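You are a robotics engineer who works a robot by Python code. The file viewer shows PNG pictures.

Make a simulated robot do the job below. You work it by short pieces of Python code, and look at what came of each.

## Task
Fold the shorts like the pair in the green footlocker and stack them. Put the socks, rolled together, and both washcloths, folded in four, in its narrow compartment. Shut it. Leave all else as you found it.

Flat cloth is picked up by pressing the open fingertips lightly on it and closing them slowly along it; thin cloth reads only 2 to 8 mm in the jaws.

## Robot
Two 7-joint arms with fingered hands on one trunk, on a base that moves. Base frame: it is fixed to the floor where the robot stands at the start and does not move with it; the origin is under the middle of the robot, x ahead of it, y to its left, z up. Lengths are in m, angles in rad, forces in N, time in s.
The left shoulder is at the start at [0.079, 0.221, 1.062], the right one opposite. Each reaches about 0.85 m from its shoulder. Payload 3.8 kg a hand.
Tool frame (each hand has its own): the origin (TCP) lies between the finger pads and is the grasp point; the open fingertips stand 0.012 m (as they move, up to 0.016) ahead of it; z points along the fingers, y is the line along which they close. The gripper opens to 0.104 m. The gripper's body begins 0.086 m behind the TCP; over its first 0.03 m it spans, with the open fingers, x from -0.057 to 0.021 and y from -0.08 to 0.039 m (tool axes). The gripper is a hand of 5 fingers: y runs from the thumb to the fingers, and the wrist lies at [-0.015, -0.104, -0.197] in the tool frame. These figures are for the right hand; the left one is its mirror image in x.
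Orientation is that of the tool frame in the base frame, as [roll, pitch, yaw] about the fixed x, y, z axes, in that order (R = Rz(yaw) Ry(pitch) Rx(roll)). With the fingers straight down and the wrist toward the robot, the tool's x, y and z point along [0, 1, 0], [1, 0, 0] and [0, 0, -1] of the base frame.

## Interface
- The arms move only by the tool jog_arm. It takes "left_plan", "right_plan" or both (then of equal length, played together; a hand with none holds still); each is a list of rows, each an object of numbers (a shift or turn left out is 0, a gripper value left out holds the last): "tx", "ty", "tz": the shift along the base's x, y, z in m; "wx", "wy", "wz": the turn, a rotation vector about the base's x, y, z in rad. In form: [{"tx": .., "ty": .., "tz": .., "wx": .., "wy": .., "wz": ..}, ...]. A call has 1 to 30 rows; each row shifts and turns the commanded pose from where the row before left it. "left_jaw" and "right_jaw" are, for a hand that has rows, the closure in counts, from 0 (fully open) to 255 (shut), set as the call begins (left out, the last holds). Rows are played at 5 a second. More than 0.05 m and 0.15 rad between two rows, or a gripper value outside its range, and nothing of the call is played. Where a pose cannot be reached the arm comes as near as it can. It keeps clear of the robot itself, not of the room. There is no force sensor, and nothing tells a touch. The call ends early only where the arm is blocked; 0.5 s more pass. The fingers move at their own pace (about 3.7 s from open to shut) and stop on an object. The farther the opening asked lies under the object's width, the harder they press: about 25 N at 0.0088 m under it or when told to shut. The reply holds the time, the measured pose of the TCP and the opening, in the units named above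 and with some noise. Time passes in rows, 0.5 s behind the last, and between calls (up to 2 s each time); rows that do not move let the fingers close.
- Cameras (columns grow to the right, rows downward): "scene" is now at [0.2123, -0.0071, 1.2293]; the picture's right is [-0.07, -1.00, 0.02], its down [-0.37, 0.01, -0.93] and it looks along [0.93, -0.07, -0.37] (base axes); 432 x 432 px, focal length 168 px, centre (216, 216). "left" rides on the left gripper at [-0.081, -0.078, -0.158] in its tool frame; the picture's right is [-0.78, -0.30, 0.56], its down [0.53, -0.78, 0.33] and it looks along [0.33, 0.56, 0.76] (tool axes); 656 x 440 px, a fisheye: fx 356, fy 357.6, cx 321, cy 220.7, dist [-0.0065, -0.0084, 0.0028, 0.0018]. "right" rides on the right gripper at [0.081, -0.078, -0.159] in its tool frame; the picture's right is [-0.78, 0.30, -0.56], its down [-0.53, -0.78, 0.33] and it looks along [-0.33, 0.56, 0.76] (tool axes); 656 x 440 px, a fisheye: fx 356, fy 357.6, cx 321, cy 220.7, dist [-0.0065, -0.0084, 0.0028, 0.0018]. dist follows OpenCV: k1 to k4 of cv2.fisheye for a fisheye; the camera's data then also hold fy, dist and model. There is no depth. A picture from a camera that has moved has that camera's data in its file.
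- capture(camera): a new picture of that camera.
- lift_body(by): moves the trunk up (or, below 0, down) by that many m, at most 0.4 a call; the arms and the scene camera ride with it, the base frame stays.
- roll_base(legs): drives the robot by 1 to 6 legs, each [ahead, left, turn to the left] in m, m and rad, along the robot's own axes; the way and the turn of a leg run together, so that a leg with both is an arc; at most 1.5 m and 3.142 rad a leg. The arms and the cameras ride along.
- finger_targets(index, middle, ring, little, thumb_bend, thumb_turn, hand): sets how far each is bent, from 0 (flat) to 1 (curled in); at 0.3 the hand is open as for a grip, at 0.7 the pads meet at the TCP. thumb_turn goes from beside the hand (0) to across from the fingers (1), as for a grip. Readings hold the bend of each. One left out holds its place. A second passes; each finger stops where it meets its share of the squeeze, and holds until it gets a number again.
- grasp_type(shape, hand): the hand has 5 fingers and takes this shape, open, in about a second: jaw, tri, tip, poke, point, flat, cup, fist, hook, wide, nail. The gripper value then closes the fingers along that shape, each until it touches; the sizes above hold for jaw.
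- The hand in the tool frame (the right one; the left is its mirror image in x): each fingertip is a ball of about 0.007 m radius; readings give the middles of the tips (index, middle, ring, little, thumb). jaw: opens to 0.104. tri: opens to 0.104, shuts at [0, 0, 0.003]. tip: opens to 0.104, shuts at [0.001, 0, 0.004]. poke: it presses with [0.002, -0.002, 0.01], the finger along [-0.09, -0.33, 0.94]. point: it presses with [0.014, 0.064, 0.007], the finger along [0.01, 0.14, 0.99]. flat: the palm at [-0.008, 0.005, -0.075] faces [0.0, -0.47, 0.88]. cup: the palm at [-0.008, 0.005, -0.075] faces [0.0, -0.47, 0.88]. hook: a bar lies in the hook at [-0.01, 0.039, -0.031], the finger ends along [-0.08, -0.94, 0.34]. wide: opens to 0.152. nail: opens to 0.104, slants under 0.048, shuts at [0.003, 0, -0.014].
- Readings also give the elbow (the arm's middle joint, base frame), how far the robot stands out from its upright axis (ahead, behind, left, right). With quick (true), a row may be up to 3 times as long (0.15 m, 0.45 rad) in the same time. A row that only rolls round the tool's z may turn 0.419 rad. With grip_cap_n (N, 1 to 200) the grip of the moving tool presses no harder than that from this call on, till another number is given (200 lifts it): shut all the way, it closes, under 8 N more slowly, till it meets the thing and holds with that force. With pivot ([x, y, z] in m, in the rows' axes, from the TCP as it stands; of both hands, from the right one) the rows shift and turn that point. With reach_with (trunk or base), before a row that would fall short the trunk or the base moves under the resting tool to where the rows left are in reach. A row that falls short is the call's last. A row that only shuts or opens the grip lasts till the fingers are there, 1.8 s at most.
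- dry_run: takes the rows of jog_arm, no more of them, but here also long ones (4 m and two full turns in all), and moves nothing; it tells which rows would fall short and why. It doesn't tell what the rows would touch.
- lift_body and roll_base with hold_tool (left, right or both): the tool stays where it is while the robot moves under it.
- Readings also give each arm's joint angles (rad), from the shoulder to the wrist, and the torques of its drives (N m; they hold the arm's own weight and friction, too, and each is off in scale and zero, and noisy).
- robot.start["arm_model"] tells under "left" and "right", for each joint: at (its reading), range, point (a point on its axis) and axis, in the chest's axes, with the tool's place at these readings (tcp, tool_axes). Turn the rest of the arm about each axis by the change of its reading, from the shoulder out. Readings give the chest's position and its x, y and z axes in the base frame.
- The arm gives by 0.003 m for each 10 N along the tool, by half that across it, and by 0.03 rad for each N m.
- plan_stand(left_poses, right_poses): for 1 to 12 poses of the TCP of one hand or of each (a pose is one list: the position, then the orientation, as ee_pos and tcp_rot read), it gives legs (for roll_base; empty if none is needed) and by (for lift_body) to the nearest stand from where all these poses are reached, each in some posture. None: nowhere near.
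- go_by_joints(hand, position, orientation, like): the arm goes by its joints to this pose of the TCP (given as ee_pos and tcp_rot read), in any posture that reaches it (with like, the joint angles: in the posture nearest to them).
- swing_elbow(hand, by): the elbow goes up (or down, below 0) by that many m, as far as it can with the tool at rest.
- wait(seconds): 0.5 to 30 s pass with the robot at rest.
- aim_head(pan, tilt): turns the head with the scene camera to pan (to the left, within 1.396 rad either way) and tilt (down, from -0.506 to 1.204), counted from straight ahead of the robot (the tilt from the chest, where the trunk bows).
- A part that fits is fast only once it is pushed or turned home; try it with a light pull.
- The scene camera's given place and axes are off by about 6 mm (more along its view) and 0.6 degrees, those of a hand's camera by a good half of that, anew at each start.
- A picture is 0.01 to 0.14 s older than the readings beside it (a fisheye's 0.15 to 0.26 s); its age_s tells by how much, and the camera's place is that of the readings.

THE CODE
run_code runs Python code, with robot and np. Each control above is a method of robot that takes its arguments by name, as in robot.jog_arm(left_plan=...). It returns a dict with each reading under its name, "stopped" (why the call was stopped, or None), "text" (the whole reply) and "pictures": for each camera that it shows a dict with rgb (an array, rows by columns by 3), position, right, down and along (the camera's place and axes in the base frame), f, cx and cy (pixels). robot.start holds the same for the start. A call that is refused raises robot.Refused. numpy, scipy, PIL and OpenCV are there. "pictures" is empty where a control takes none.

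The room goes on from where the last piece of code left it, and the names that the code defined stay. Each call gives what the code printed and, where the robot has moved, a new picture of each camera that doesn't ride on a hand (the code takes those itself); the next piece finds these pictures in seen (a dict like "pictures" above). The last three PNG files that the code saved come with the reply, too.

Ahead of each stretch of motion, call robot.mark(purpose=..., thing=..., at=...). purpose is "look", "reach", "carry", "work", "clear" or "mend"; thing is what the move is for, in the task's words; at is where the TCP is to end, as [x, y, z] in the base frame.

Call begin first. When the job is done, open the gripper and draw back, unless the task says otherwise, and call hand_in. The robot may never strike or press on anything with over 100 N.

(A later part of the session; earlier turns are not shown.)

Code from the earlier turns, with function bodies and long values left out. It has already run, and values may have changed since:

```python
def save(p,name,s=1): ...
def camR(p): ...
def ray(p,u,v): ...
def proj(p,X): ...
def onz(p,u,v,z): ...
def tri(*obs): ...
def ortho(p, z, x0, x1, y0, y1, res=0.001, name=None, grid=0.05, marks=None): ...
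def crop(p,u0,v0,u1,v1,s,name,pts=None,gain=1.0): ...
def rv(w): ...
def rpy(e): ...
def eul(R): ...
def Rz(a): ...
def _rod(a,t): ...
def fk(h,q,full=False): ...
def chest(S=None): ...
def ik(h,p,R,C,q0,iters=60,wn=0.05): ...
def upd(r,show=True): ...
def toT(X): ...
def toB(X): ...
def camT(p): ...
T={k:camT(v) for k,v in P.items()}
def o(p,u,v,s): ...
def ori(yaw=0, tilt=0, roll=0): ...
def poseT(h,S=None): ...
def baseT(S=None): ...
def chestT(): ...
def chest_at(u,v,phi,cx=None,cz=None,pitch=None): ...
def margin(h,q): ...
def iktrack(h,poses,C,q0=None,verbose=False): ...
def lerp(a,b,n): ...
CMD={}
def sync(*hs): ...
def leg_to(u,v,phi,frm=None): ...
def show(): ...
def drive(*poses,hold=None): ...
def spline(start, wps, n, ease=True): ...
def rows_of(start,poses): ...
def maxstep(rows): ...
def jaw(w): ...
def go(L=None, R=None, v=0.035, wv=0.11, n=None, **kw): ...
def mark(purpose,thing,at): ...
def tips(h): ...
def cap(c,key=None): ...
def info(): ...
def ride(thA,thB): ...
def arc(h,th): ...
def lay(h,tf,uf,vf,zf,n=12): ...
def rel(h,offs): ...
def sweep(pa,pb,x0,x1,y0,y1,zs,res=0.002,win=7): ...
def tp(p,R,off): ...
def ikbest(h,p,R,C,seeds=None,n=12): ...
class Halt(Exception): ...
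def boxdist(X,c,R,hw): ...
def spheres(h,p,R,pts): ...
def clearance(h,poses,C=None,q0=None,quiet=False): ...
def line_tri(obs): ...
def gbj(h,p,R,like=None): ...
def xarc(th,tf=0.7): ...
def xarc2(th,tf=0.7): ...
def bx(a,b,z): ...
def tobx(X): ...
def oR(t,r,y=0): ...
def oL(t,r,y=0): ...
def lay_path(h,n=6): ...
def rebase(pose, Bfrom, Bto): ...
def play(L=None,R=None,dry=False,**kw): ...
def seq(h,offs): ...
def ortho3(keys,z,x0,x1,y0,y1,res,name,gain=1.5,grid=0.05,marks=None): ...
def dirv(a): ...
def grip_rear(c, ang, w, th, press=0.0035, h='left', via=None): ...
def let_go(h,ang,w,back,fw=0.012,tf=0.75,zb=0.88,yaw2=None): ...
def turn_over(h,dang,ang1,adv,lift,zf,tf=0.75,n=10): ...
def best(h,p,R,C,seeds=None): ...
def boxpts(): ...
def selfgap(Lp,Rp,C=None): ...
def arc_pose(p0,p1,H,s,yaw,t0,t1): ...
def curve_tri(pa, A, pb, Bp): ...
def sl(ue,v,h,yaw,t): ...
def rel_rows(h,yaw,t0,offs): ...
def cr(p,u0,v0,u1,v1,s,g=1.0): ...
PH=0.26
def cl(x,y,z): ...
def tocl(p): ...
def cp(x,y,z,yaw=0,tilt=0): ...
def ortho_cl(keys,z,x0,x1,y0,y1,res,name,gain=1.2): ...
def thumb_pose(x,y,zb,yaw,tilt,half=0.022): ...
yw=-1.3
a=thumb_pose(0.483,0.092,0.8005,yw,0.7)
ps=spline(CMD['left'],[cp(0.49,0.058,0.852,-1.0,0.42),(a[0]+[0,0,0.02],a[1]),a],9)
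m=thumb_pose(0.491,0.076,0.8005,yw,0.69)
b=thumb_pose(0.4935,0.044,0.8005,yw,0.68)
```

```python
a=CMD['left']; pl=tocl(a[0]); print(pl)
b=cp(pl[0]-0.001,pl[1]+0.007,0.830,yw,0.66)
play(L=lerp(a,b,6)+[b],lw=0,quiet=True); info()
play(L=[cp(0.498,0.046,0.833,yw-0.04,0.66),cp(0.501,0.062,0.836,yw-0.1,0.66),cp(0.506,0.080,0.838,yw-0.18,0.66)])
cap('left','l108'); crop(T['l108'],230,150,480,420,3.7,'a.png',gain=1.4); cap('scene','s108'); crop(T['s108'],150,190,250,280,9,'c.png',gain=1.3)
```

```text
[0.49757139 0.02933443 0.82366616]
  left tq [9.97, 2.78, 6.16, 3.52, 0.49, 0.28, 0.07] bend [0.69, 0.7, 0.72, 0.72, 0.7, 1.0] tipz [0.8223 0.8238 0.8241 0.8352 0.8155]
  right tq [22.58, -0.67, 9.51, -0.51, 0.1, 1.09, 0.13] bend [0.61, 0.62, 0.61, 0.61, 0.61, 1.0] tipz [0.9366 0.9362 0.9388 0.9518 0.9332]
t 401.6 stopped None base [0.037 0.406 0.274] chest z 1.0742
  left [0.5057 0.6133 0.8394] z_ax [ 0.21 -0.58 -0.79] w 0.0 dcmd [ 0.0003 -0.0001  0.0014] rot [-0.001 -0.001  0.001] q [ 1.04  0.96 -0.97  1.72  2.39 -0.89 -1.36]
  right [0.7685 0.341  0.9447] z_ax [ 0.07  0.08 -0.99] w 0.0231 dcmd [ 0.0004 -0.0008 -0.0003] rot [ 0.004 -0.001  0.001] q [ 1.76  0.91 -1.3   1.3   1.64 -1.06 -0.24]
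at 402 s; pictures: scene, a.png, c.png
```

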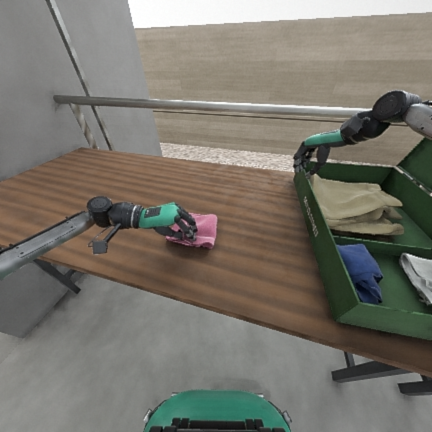

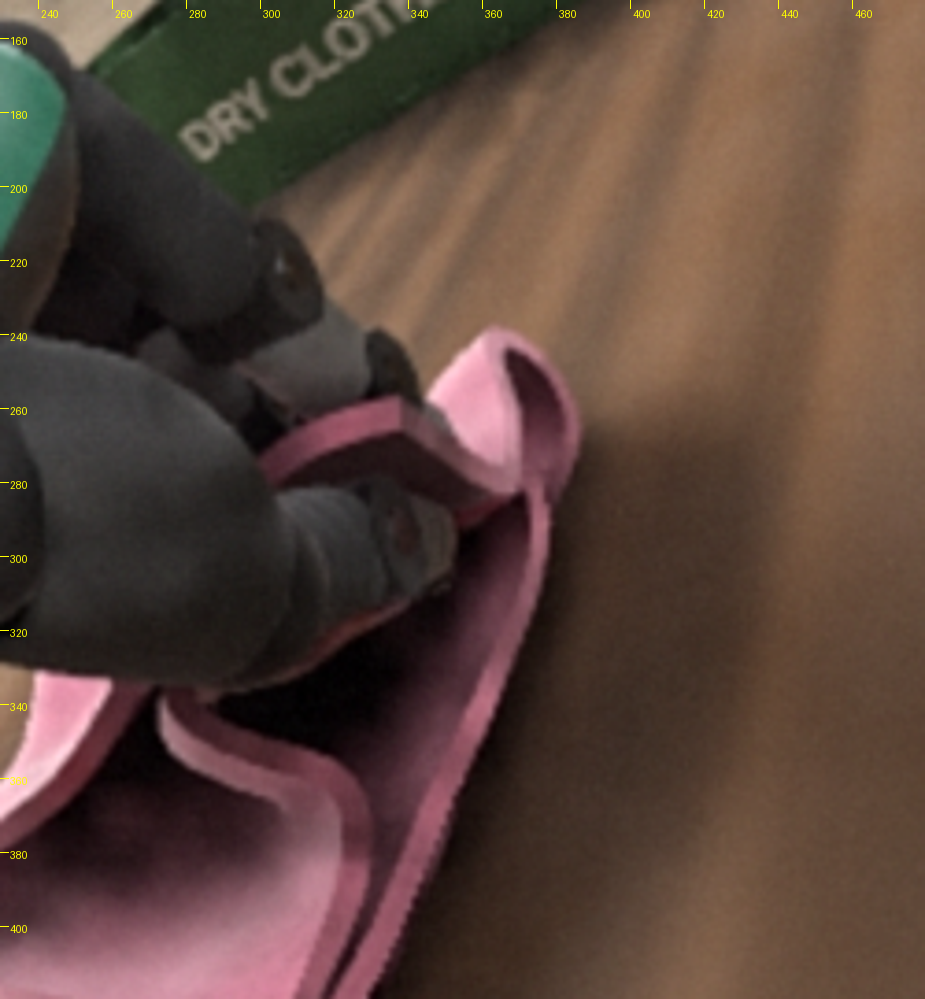

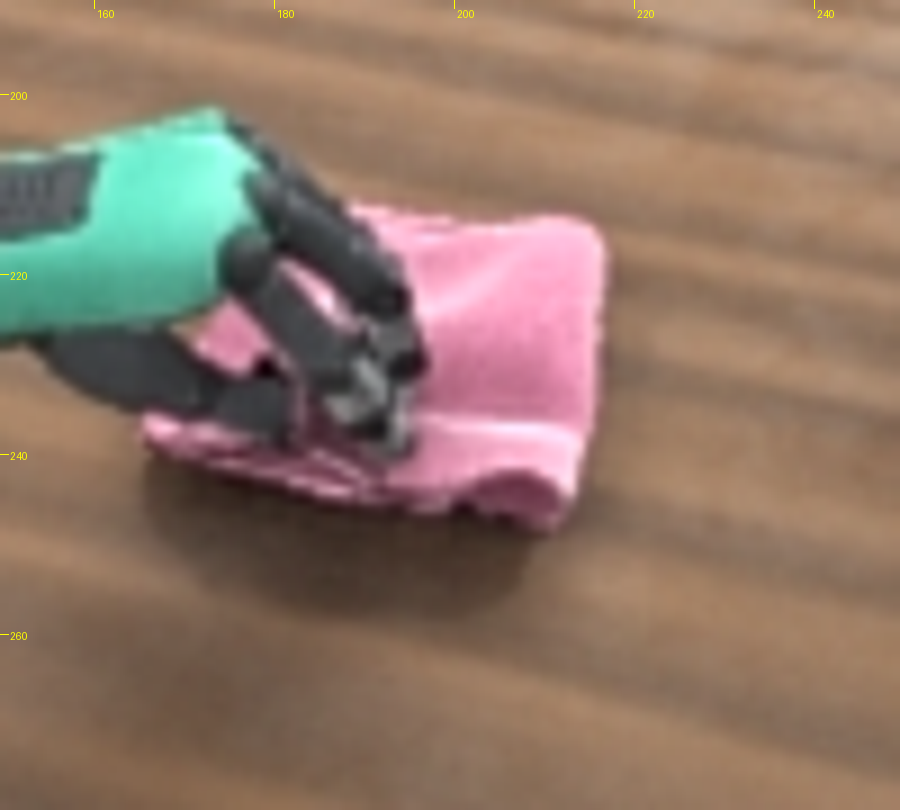

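```python
crop(T['l108'],150,200,420,440,4,'a.png',gain=1.8); cap('right','r108'); crop(T['r108'],0,0,160,160,5,'b.png',gain=1.5)
ortho_cl(['s108','l108'],0.815,0.44,0.68,-0.04,0.22,0.0004,'c.png',gain=1.4); print([tocl(t).round(4) for t in tips('left')]); info()
```

```text
[array([0.4989, 0.0723, 0.8385]), array([0.5198, 0.0755, 0.8378]), array([0.534 , 0.0823, 0.8398]), array([0.5484, 0.0903, 0.8508]), array([0.5061, 0.0831, 0.832 ])]
  left tq [11.25, 2.97, 6.02, 2.82, 0.71, 0.09, 0.16] bend [0.69, 0.7, 0.72, 0.72, 0.7, 1.0] tipz [0.8315 0.8308 0.8328 0.8438 0.825 ]
  right tq [23.1, -0.74, 9.43, -0.54, 0.17, 1.05, 0.09] bend [0.61, 0.62, 0.61, 0.61, 0.61, 1.0] tipz [0.9361 0.9357 0.9383 0.9513 0.9327]
at 402 s; pictures: a.png, b.png, c.png
```

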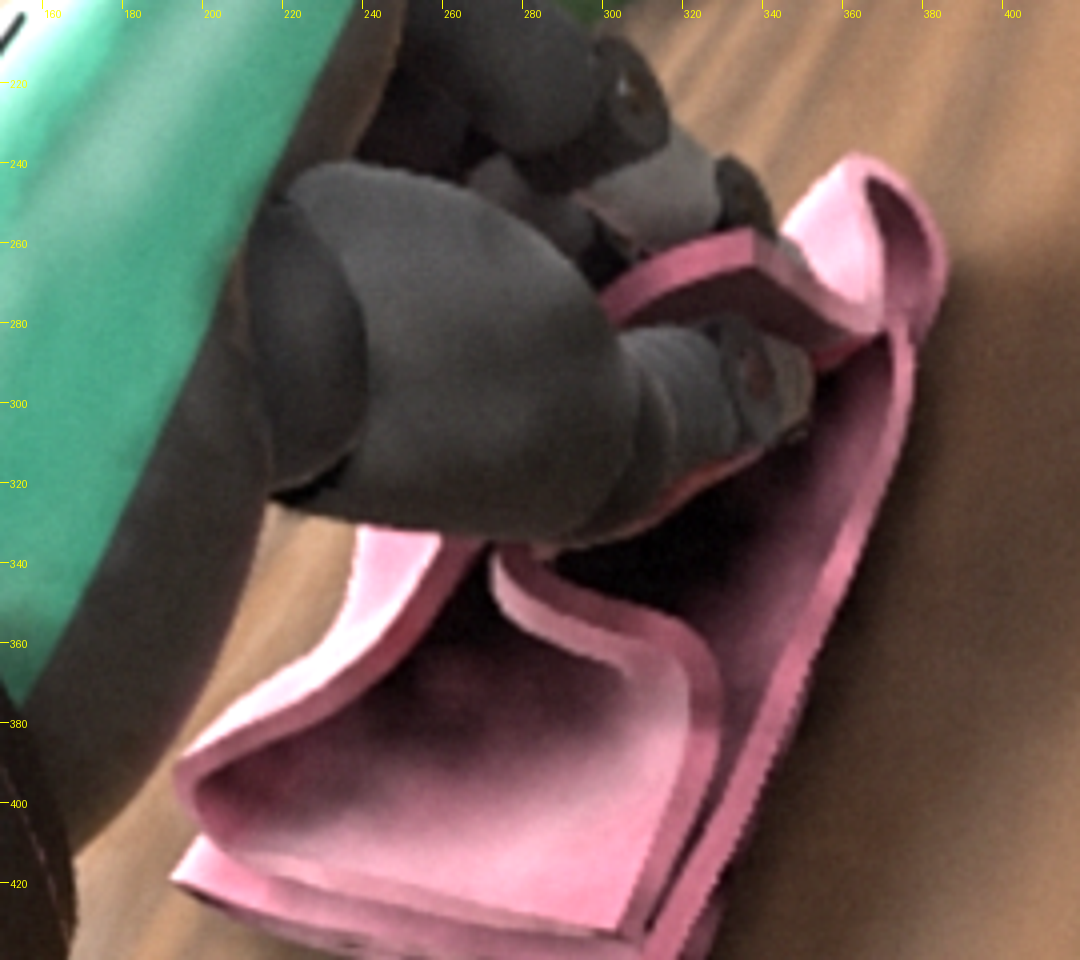

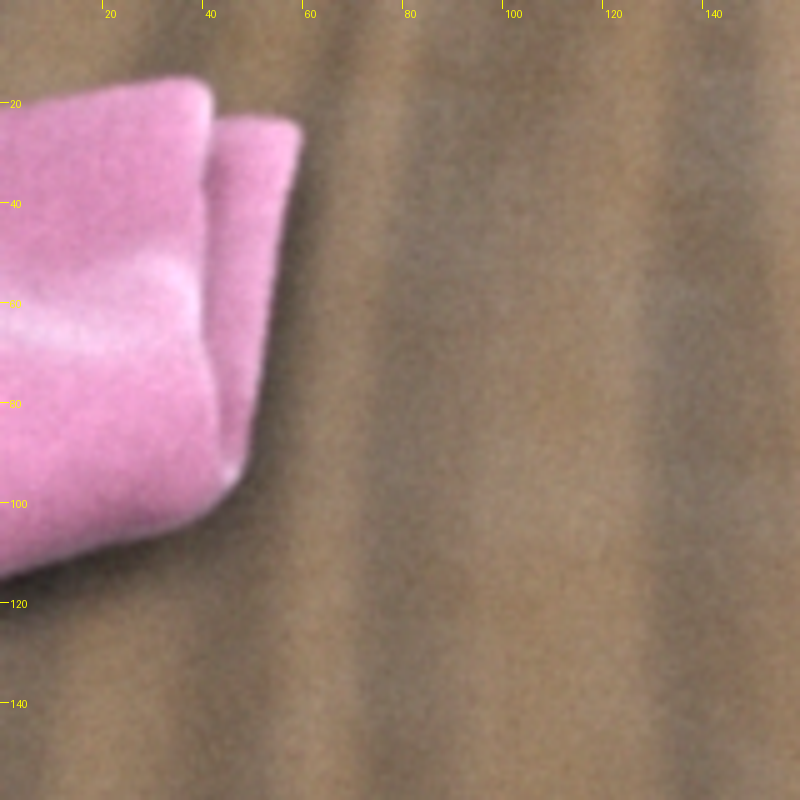

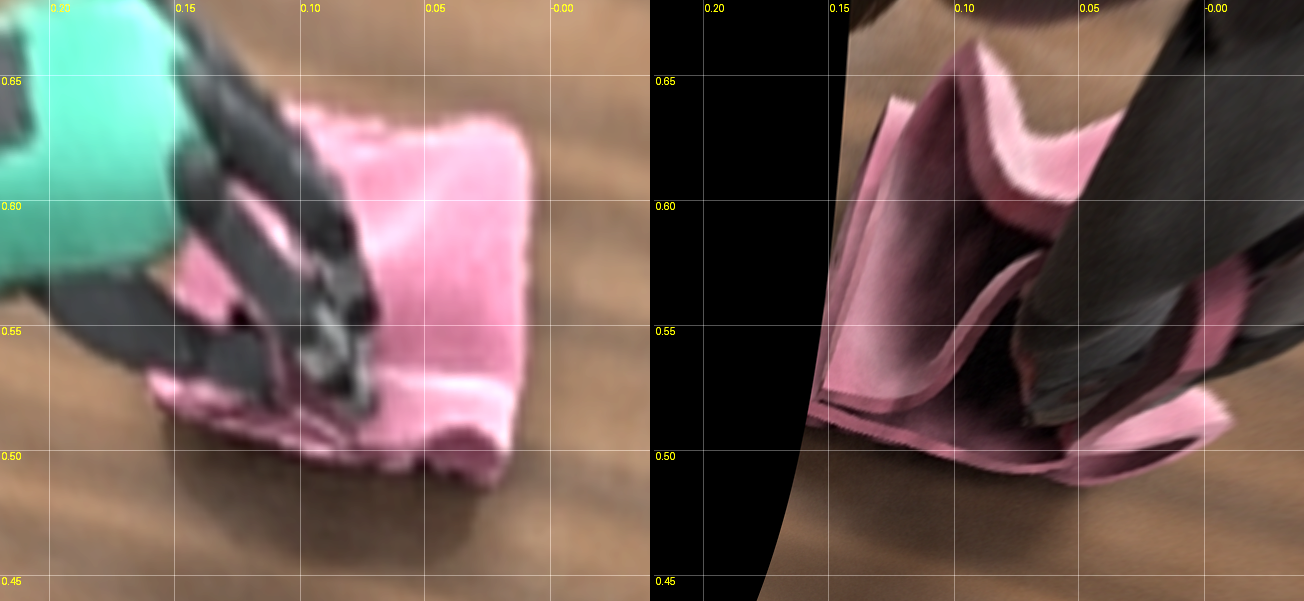

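```python
r=robot.finger_targets(middle=0.52,ring=0.52,little=0.52,hand='left'); upd(r,False); info(); print([tocl(t).round(4) for t in tips('left')])
cap('left','l109'); crop(T['l109'],150,200,420,440,4,'a.png',gain=1.8); cap('scene','s109'); crop(T['s109'],150,190,250,280,9,'c.png',gain=1.3)
```

```text
left tq [10.98, 3.63, 5.69, 3.11, 0.87, 0.17, 0.1] bend [0.68, 0.52, 0.53, 0.52, 0.72, 1.0] tipz [0.8311 0.8477 0.8488 0.8619 0.8386]
  right tq [22.85, -0.9, 9.37, -0.51, 0.16, 1.14, 0.08] bend [0.61, 0.62, 0.61, 0.61, 0.61, 1.0] tipz [0.9363 0.9359 0.9385 0.9515 0.9329]
[array([0.499 , 0.0721, 0.8381]), array([0.5203, 0.054 , 0.8547]), array([0.5359, 0.0597, 0.8558]), array([0.5509, 0.0655, 0.8689]), array([0.5139, 0.0753, 0.8456])]
at 403 s; pictures: scene, a.png, c.png
```

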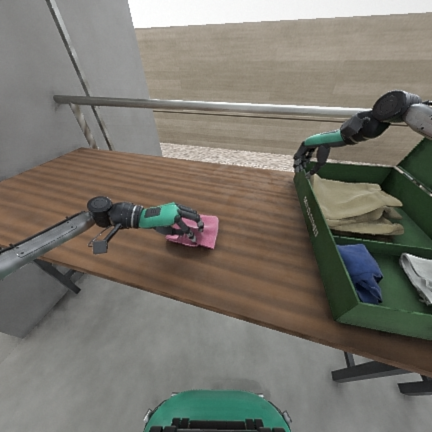

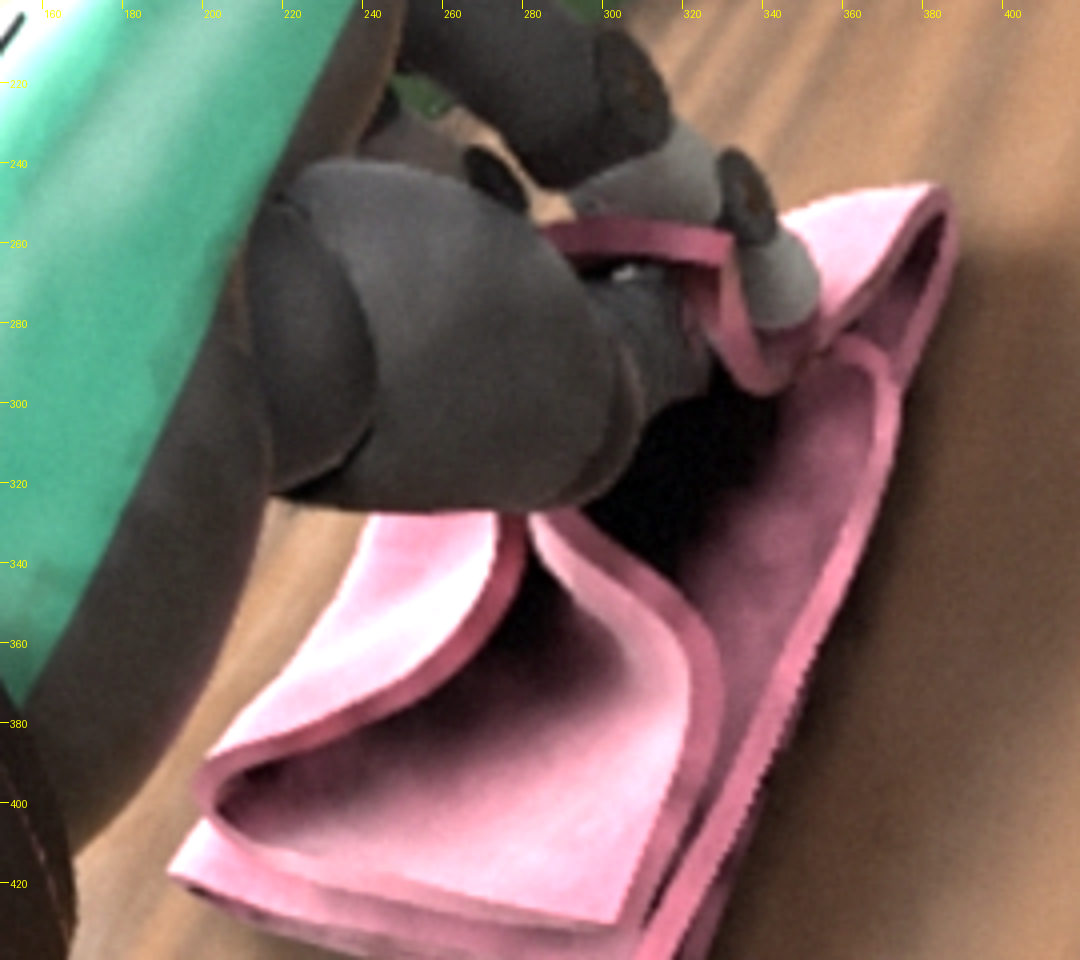

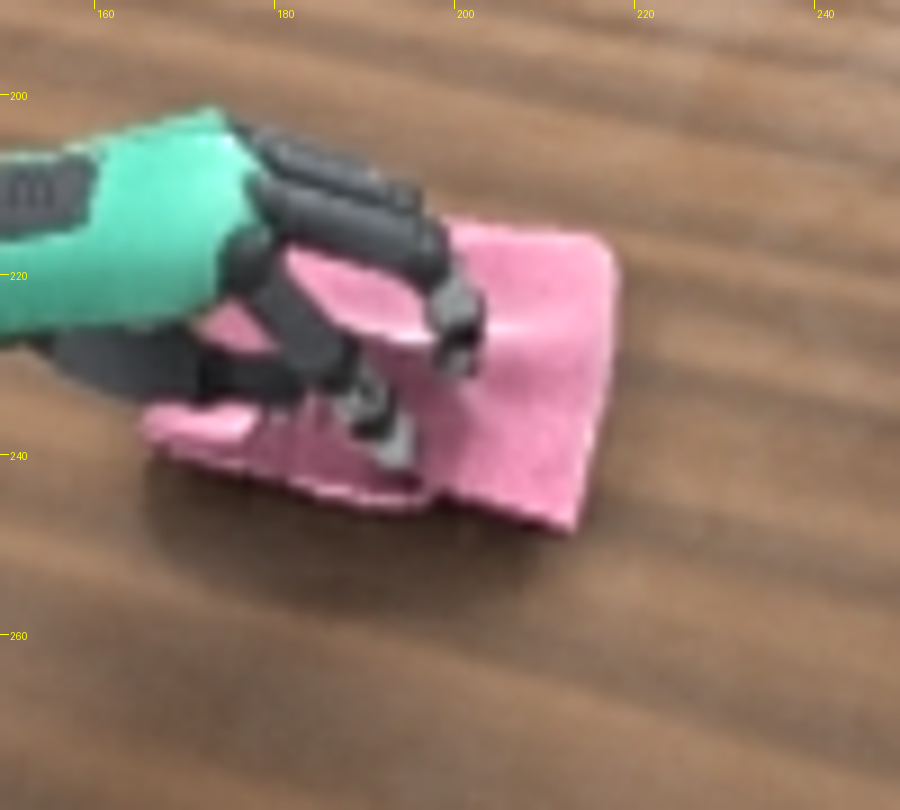

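```python
yq=yw-0.18
ps=[cp(0.505,0.078,0.838,yq,0.66),cp(0.503,0.076,0.838,yq,0.66),cp(0.500,0.075,0.838,yq,0.66),cp(0.495,0.075,0.838,yq,0.66),cp(0.486,0.076,0.838,yq,0.66),cp(0.475,0.079,0.838,yq,0.66),cp(0.464,0.085,0.840,yq,0.64),cp(0.456,0.095,0.848,yq,0.6)]
play(L=ps,lw=0.03)
cap('left','l110'); crop(T['l110'],150,150,470,440,3.3,'a.png',gain=1.6); cap('scene','s110'); crop(T['s110'],150,190,250,280,9,'c.png',gain=1.3)
```

```text
t 405.2 stopped None base [0.037 0.406 0.274] chest z 1.0742
  left [0.4529 0.6146 0.8489] z_ax [ 0.2  -0.53 -0.83] w 0.0302 dcmd [-0.0003 -0.0004  0.0009] rot [-0.    -0.001  0.001] q [ 0.98  1.14 -0.94  1.94  2.37 -0.83 -1.29]
  right [0.7683 0.3408 0.9447] z_ax [ 0.07  0.08 -0.99] w 0.0231 dcmd [ 0.0003 -0.001  -0.0003] rot [ 0.004 -0.001  0.001] q [ 1.76  0.91 -1.3   1.29  1.64 -1.06 -0.24]
at 405 s; pictures: scene, a.png, c.png
```

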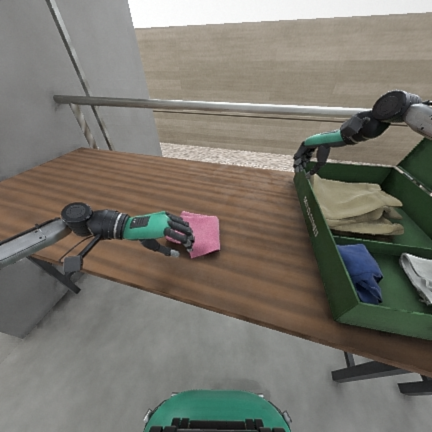

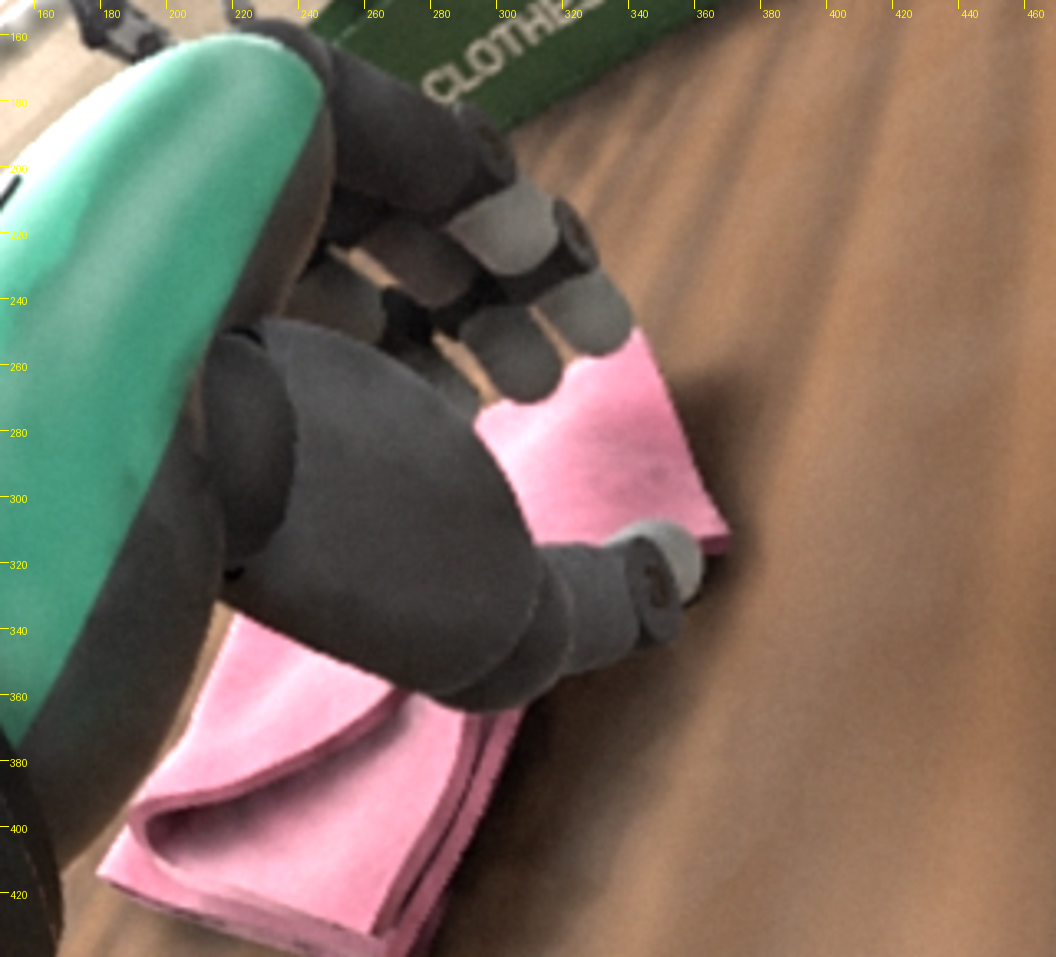

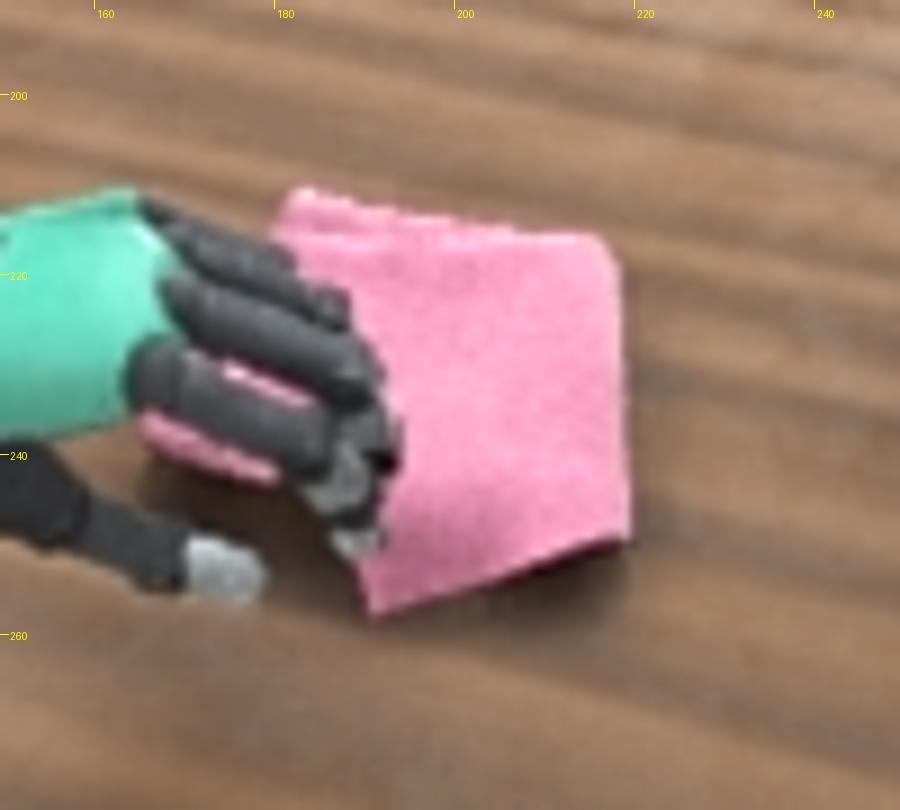

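```python
ortho_cl(['s110','l110'],0.812,0.42,0.68,-0.04,0.22,0.0004,'c.png',gain=1.4)
l,s_=T['l110'],T['s110']
for k,v in {'corner':[(l,370,314),(s_,191,257.7)],'loop':[(l,343,249),(s_,219.5,249)]}.items():
    X,e=tri(*v); print(k,tocl(X).round(4),e)
for k,uv,z in [('bottom near edge',(309,364),0.803),('bottom near edge',(275,438),0.803),('third NL',(261,431),0.82),('third edge',(291,366),0.82),('FL low',(180,414),0.815),('FL top',(189,398),0.83),('outer edge',(268,358),0.825)]:
    print(k,tocl(onz(l,*uv,z)).round(3))
```

```text
corner [0.4609 0.0765 0.8045] [0.0009, 0.0009]
loop [ 0.4825 -0.0012  0.8164] [0.0008, 0.0008]
bottom near edge [0.509 0.098 0.803]
bottom near edge [0.524 0.152 0.803]
third NL [0.517 0.157 0.82 ]
third edge [0.506 0.113 0.82 ]
FL low [0.641 0.123 0.815]
FL top [0.603 0.122 0.83 ]
outer edge [0.525 0.103 0.825]
at 405 s; pictures: c.png
```

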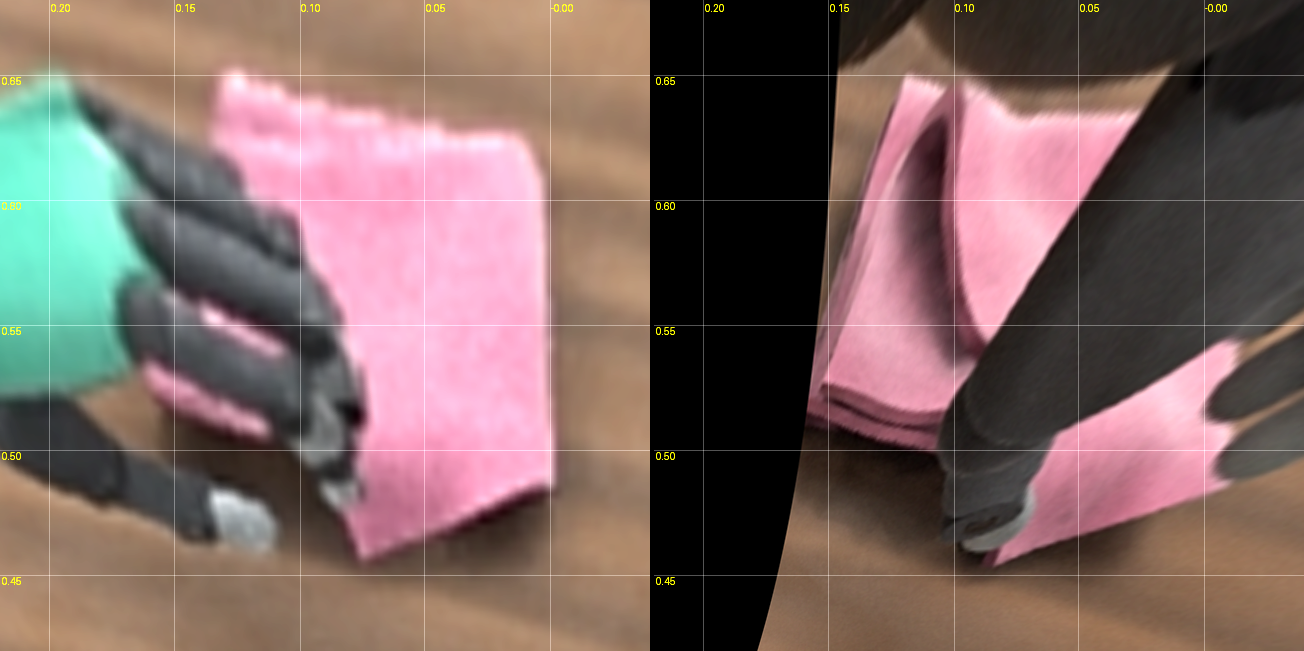

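```python
yw=-1.3
a=thumb_pose(0.474,0.103,0.8008,yw,0.68); m=thumb_pose(0.478,0.082,0.8005,yw,0.68); b=thumb_pose(0.480,0.060,0.8005,yw,0.68)
play(L=spline(CMD['left'],[(a[0]+[0,0,0.004],a[1])],3)+spline(a,[m,b],6)); print([tocl(t).round(4) for t in tips('left')])
cap('left','l111'); crop(T['l111'],230,150,480,420,3.7,'a.png',gain=1.5); cap('scene','s111'); crop(T['s111'],150,190,250,280,9,'c.png',gain=1.3)
```

```text
t 407.3 stopped None base [0.037 0.406 0.274] chest z 1.0738
  left [0.4925 0.5747 0.8249] z_ax [ 0.32 -0.54 -0.78] w 0.0315 dcmd [-0.0006  0.0005  0.0012] rot [ 0.007  0.001 -0.003] q [ 0.96  1.03 -1.03  1.95  2.28 -0.53 -1.25]
  right [0.7681 0.3409 0.9451] z_ax [ 0.07  0.08 -0.99] w 0.0231 dcmd [-0.     -0.0009  0.0001] rot [ 0.004 -0.001  0.001] q [ 1.77  0.91 -1.3   1.3   1.64 -1.06 -0.24]
[array([0.4828, 0.0257, 0.8363]), array([0.4995, 0.0296, 0.8351]), array([0.516 , 0.0348, 0.838 ]), array([0.5275, 0.0454, 0.8501]), array([0.4791, 0.0608, 0.8091])]
at 407 s; pictures: scene, a.png, c.png
```

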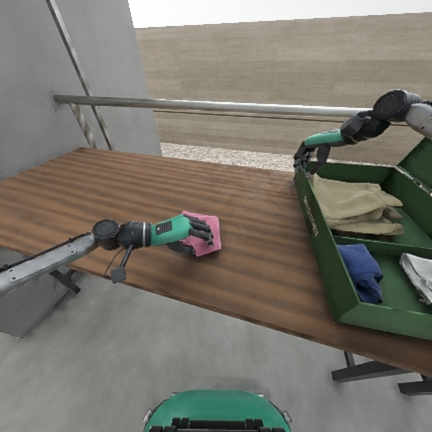

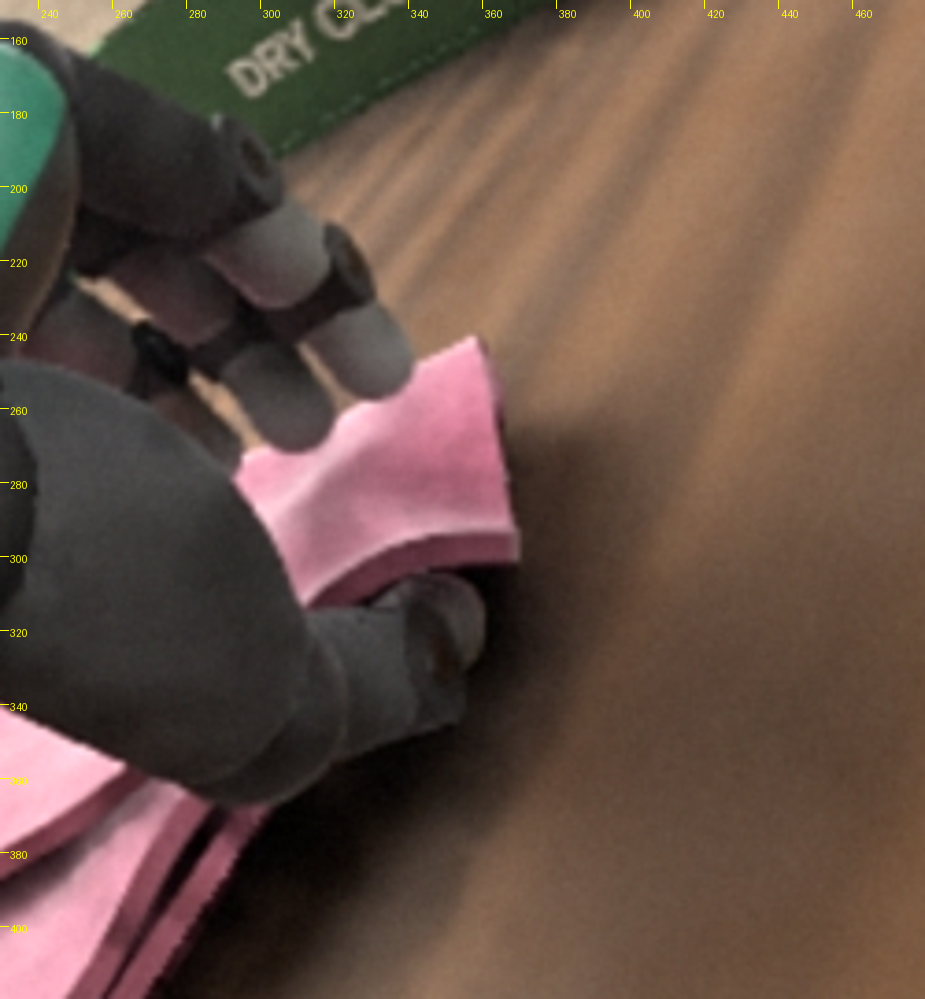

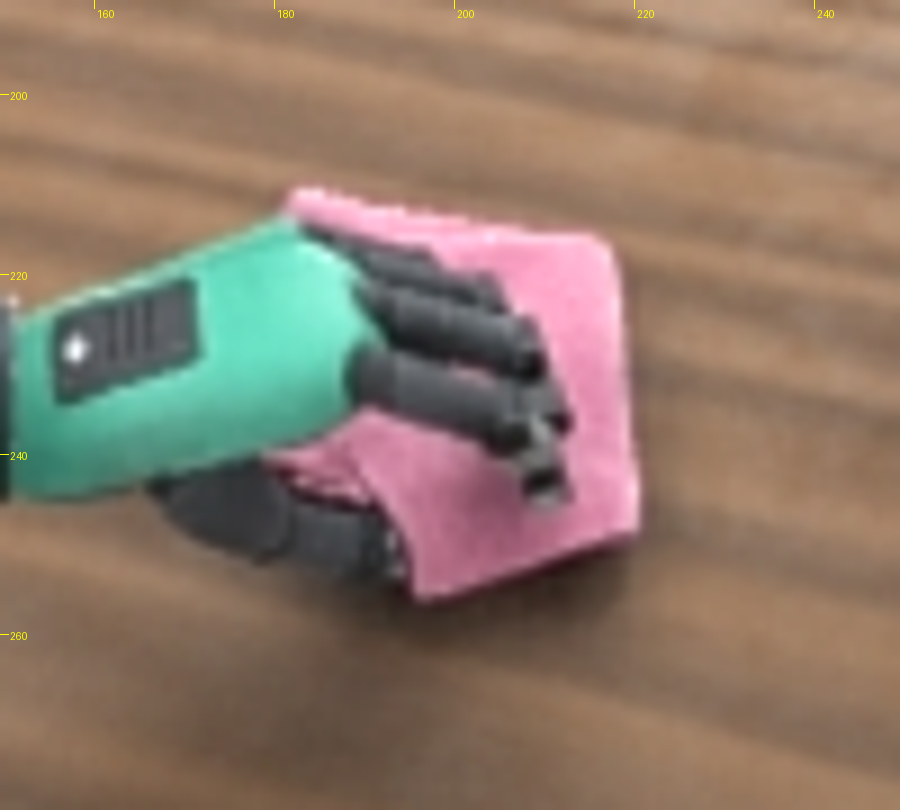

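```python
a=CMD['left']; pl=tocl(a[0]); print(pl)
b=cp(pl[0]-0.002,pl[1]-0.001,0.828,yw,0.66)
play(L=lerp(a,b,6)+[b],lw=0,quiet=True); info()
play(L=[cp(0.485,0.047,0.840,yw-0.03,0.64),cp(0.491,0.055,0.856,yw-0.1,0.62),cp(0.500,0.067,0.870,yw-0.19,0.6),cp(0.509,0.080,0.874,yw-0.28,0.6)])
cap('left','l112'); crop(T['l112'],170,150,470,440,3.4,'a.png',gain=1.5); cap('scene','s112'); crop(T['s112'],150,190,250,280,9,'c.png',gain=1.3)
```

```text
[0.48407139 0.04533443 0.82366616]
  left tq [9.12, 3.69, 5.94, 3.13, 0.44, 0.3, 0.08] bend [0.68, 0.71, 0.72, 0.72, 0.7, 1.0] tipz [0.8205 0.8198 0.8201 0.8321 0.8125]
  right tq [22.53, -0.72, 9.4, -0.68, 0.13, 1.1, 0.1] bend [0.61, 0.62, 0.61, 0.61, 0.61, 1.0] tipz [0.9363 0.9359 0.9385 0.9515 0.9329]
t 410.7 stopped None base [0.037 0.406 0.274] chest z 1.0734
  left [0.5089 0.6136 0.8747] z_ax [ 0.14 -0.55 -0.82] w 0.0 dcmd [ 0.0006 -0.0006  0.0007] rot [-0.003 -0.001  0.001] q [ 1.21  0.92 -1.03  1.66  2.37 -1.03 -1.28]
  right [0.7685 0.3409 0.9448] z_ax [ 0.07  0.08 -0.99] w 0.0231 dcmd [ 0.0004 -0.0009 -0.0002] rot [ 0.004 -0.001  0.001] q [ 1.77  0.91 -1.3   1.3   1.64 -1.06 -0.24]
at 411 s; pictures: scene, a.png, c.png
```

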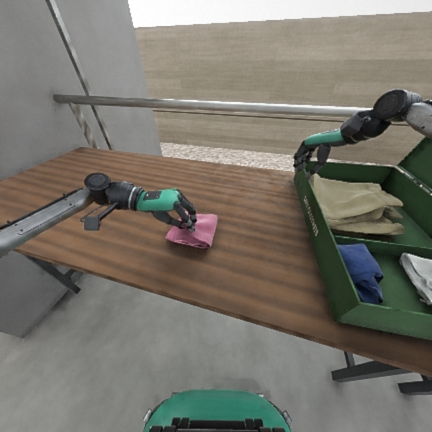

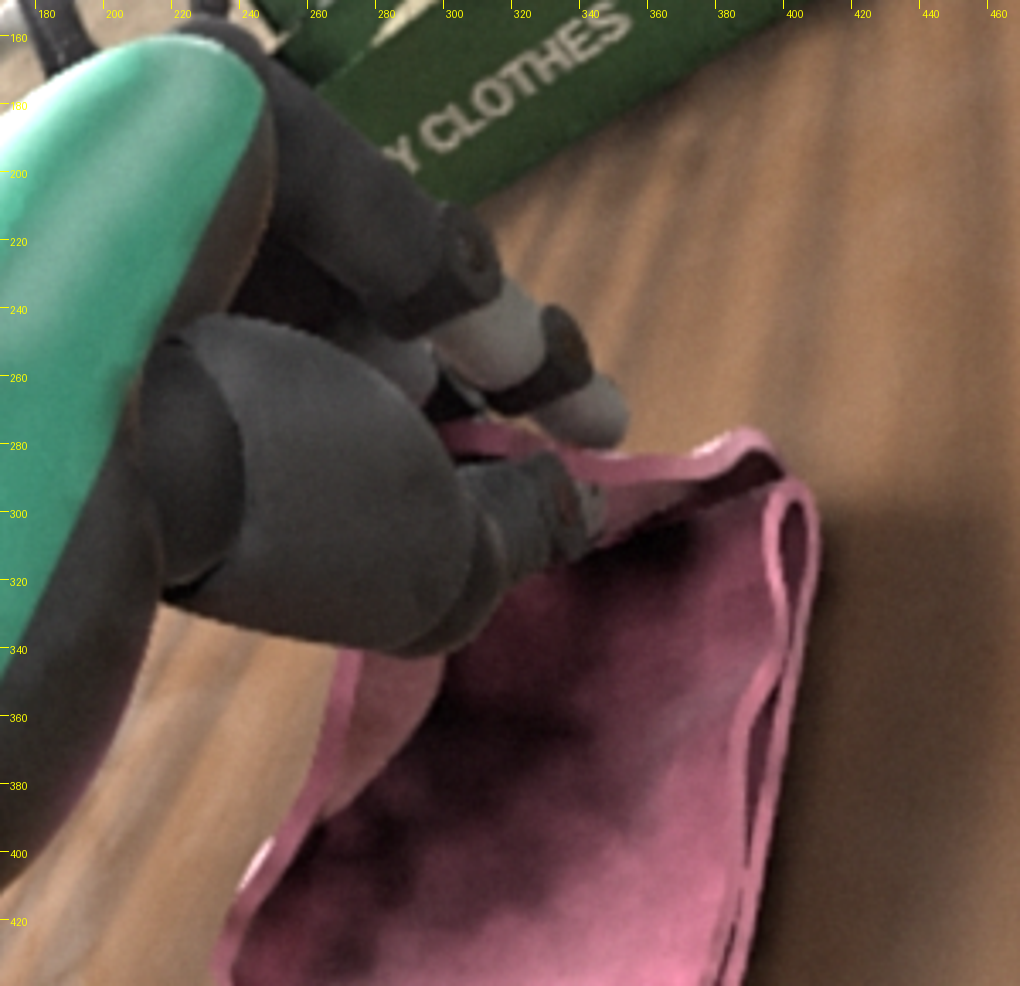

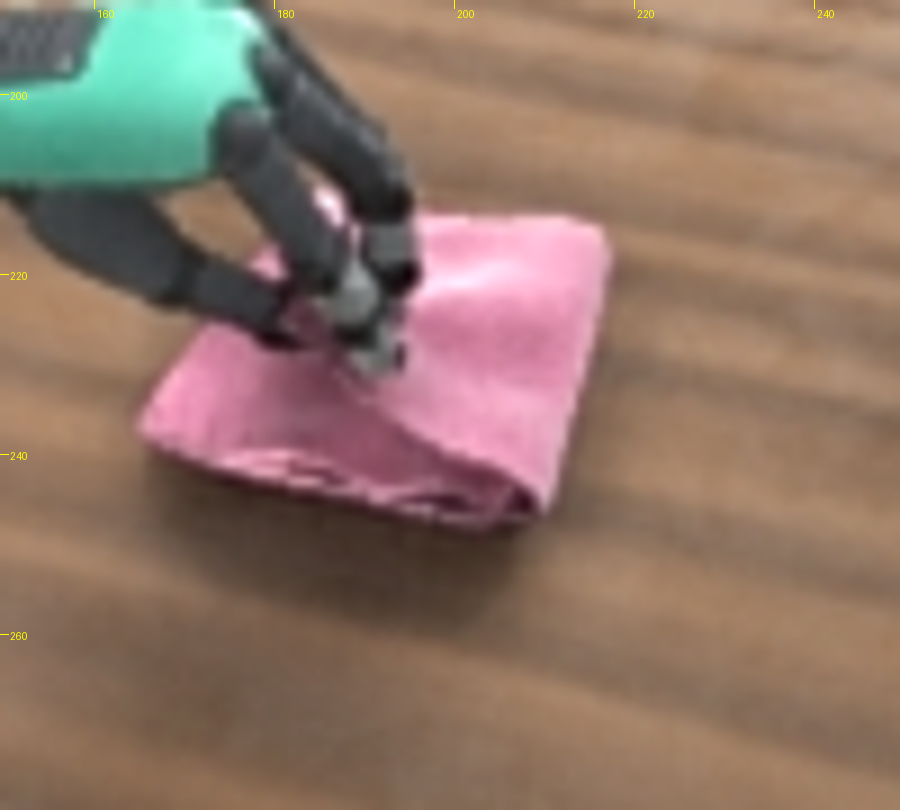

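```python
play(L=[cp(0.517,0.097,0.869,-1.66,0.62),cp(0.523,0.113,0.857,-1.73,0.65),cp(0.526,0.125,0.845,-1.78,0.68),cp(0.528,0.132,0.837,-1.8,0.7)])
cap('left','l113'); crop(T['l113'],170,150,470,440,3.4,'a.png',gain=1.5); cap('scene','s113'); crop(T['s113'],140,190,240,280,9,'c.png',gain=1.3)
```

```text
t 411.9 stopped None base [0.037 0.406 0.274] chest z 1.0734
  left [0.5129 0.6688 0.8376] z_ax [ 0.02 -0.65 -0.76] w 0.0 dcmd [-0.0004 -0.0005  0.0006] rot [-0.001 -0.003  0.   ] q [ 1.2   0.75 -0.98  1.21  2.47 -1.48 -1.58]
  right [0.7682 0.3409 0.9451] z_ax [ 0.07  0.08 -0.99] w 0.0231 dcmd [ 0.0002 -0.0009  0.0001] rot [ 0.004 -0.001  0.001] q [ 1.77  0.91 -1.3   1.3   1.64 -1.06 -0.24]
at 412 s; pictures: scene, a.png, c.png
```

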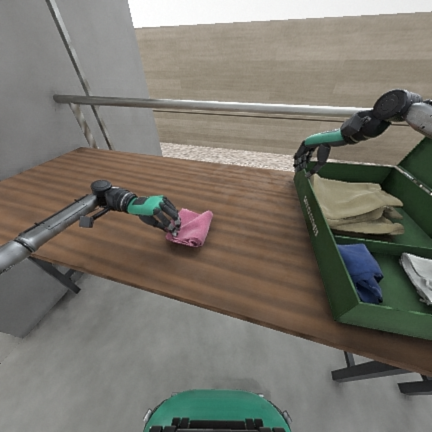

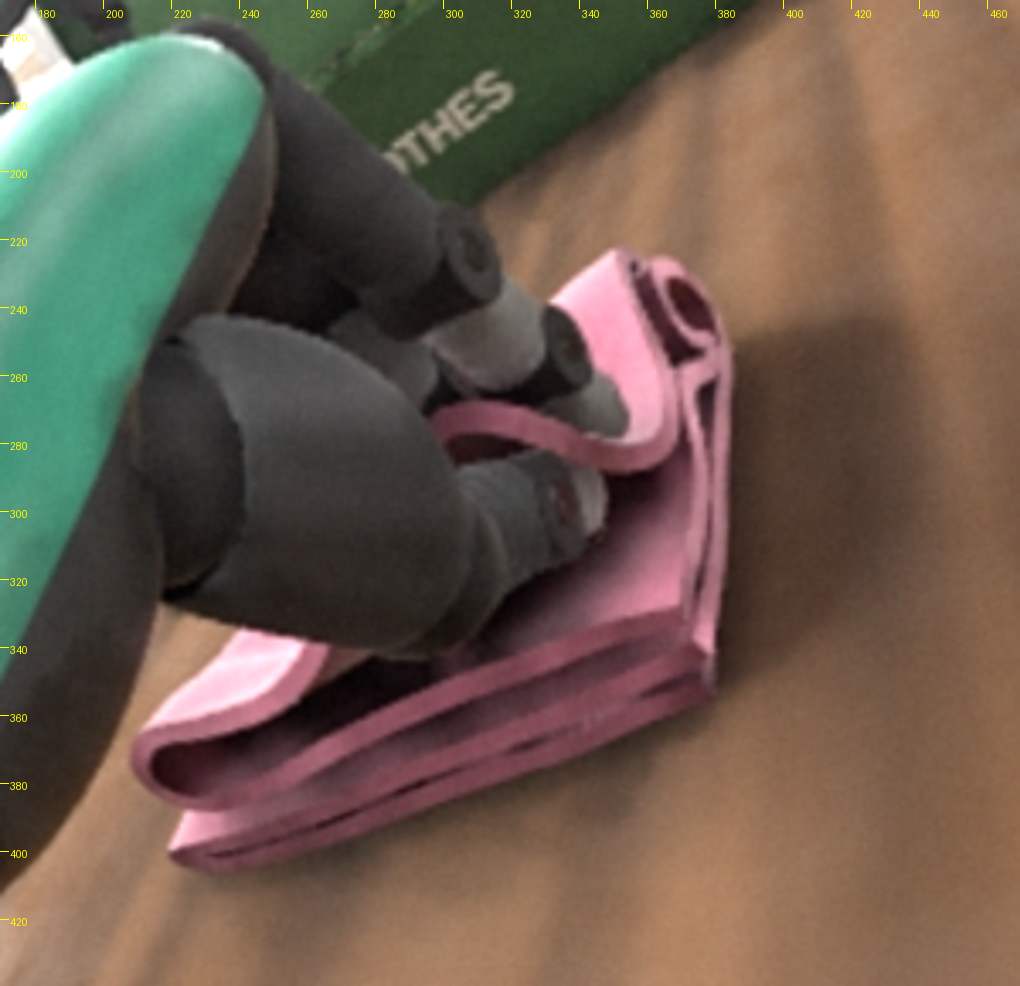

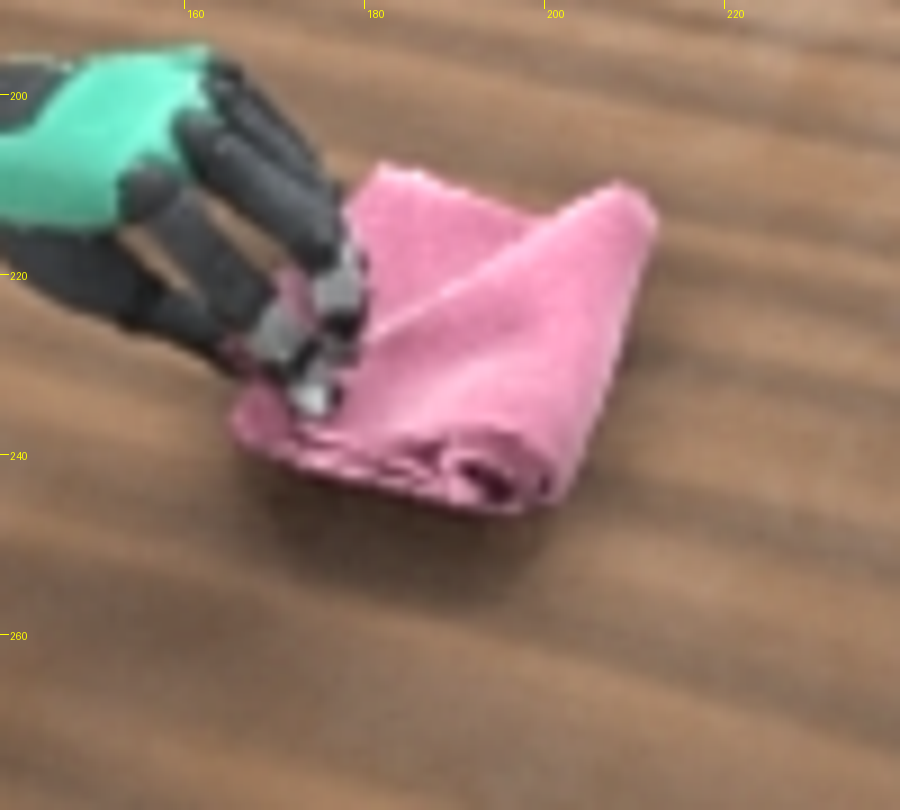

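```python
play(L=[cp(0.525,0.125,0.838,-1.8,0.7),cp(0.523,0.120,0.838,-1.8,0.7)],quiet=True)
mark('clear','pink washcloth',cl(0.53,0.20,0.88))
offs=[(0,0.002,1),(0,0.004,1),(-0.001,0.005,1),(-0.003,0.006,1),(-0.012,0.006,0.97),(-0.026,0.006,0.9),(-0.042,0.008,0.82),(-0.058,0.02,0.72)]
play(L=rel_rows('left',PH-1.8,0.7,offs),lw=0.024)
cap('left','l114'); crop(T['l114'],200,130,500,420,3.4,'a.png',gain=1.5); cap('scene','s114'); crop(T['s114'],140,190,240,280,9,'c.png',gain=1.3)
```

```text
t 414.8 stopped None base [0.037 0.406 0.274] chest z 1.0741
  left [0.5103 0.7149 0.8581] z_ax [ 0.02 -0.48 -0.87] w 0.0246 dcmd [0.0005 0.0005 0.0001] rot [-0.002 -0.003  0.001] q [ 1.32  0.82 -1.02  1.23  2.35 -1.53 -1.5 ]
  right [0.7681 0.3407 0.9451] z_ax [ 0.07  0.08 -0.99] w 0.0231 dcmd [ 0.     -0.0011  0.0001] rot [ 0.004 -0.001  0.001] q [ 1.76  0.91 -1.3   1.3   1.64 -1.06 -0.24]
at 415 s; pictures: scene, a.png, c.png
```

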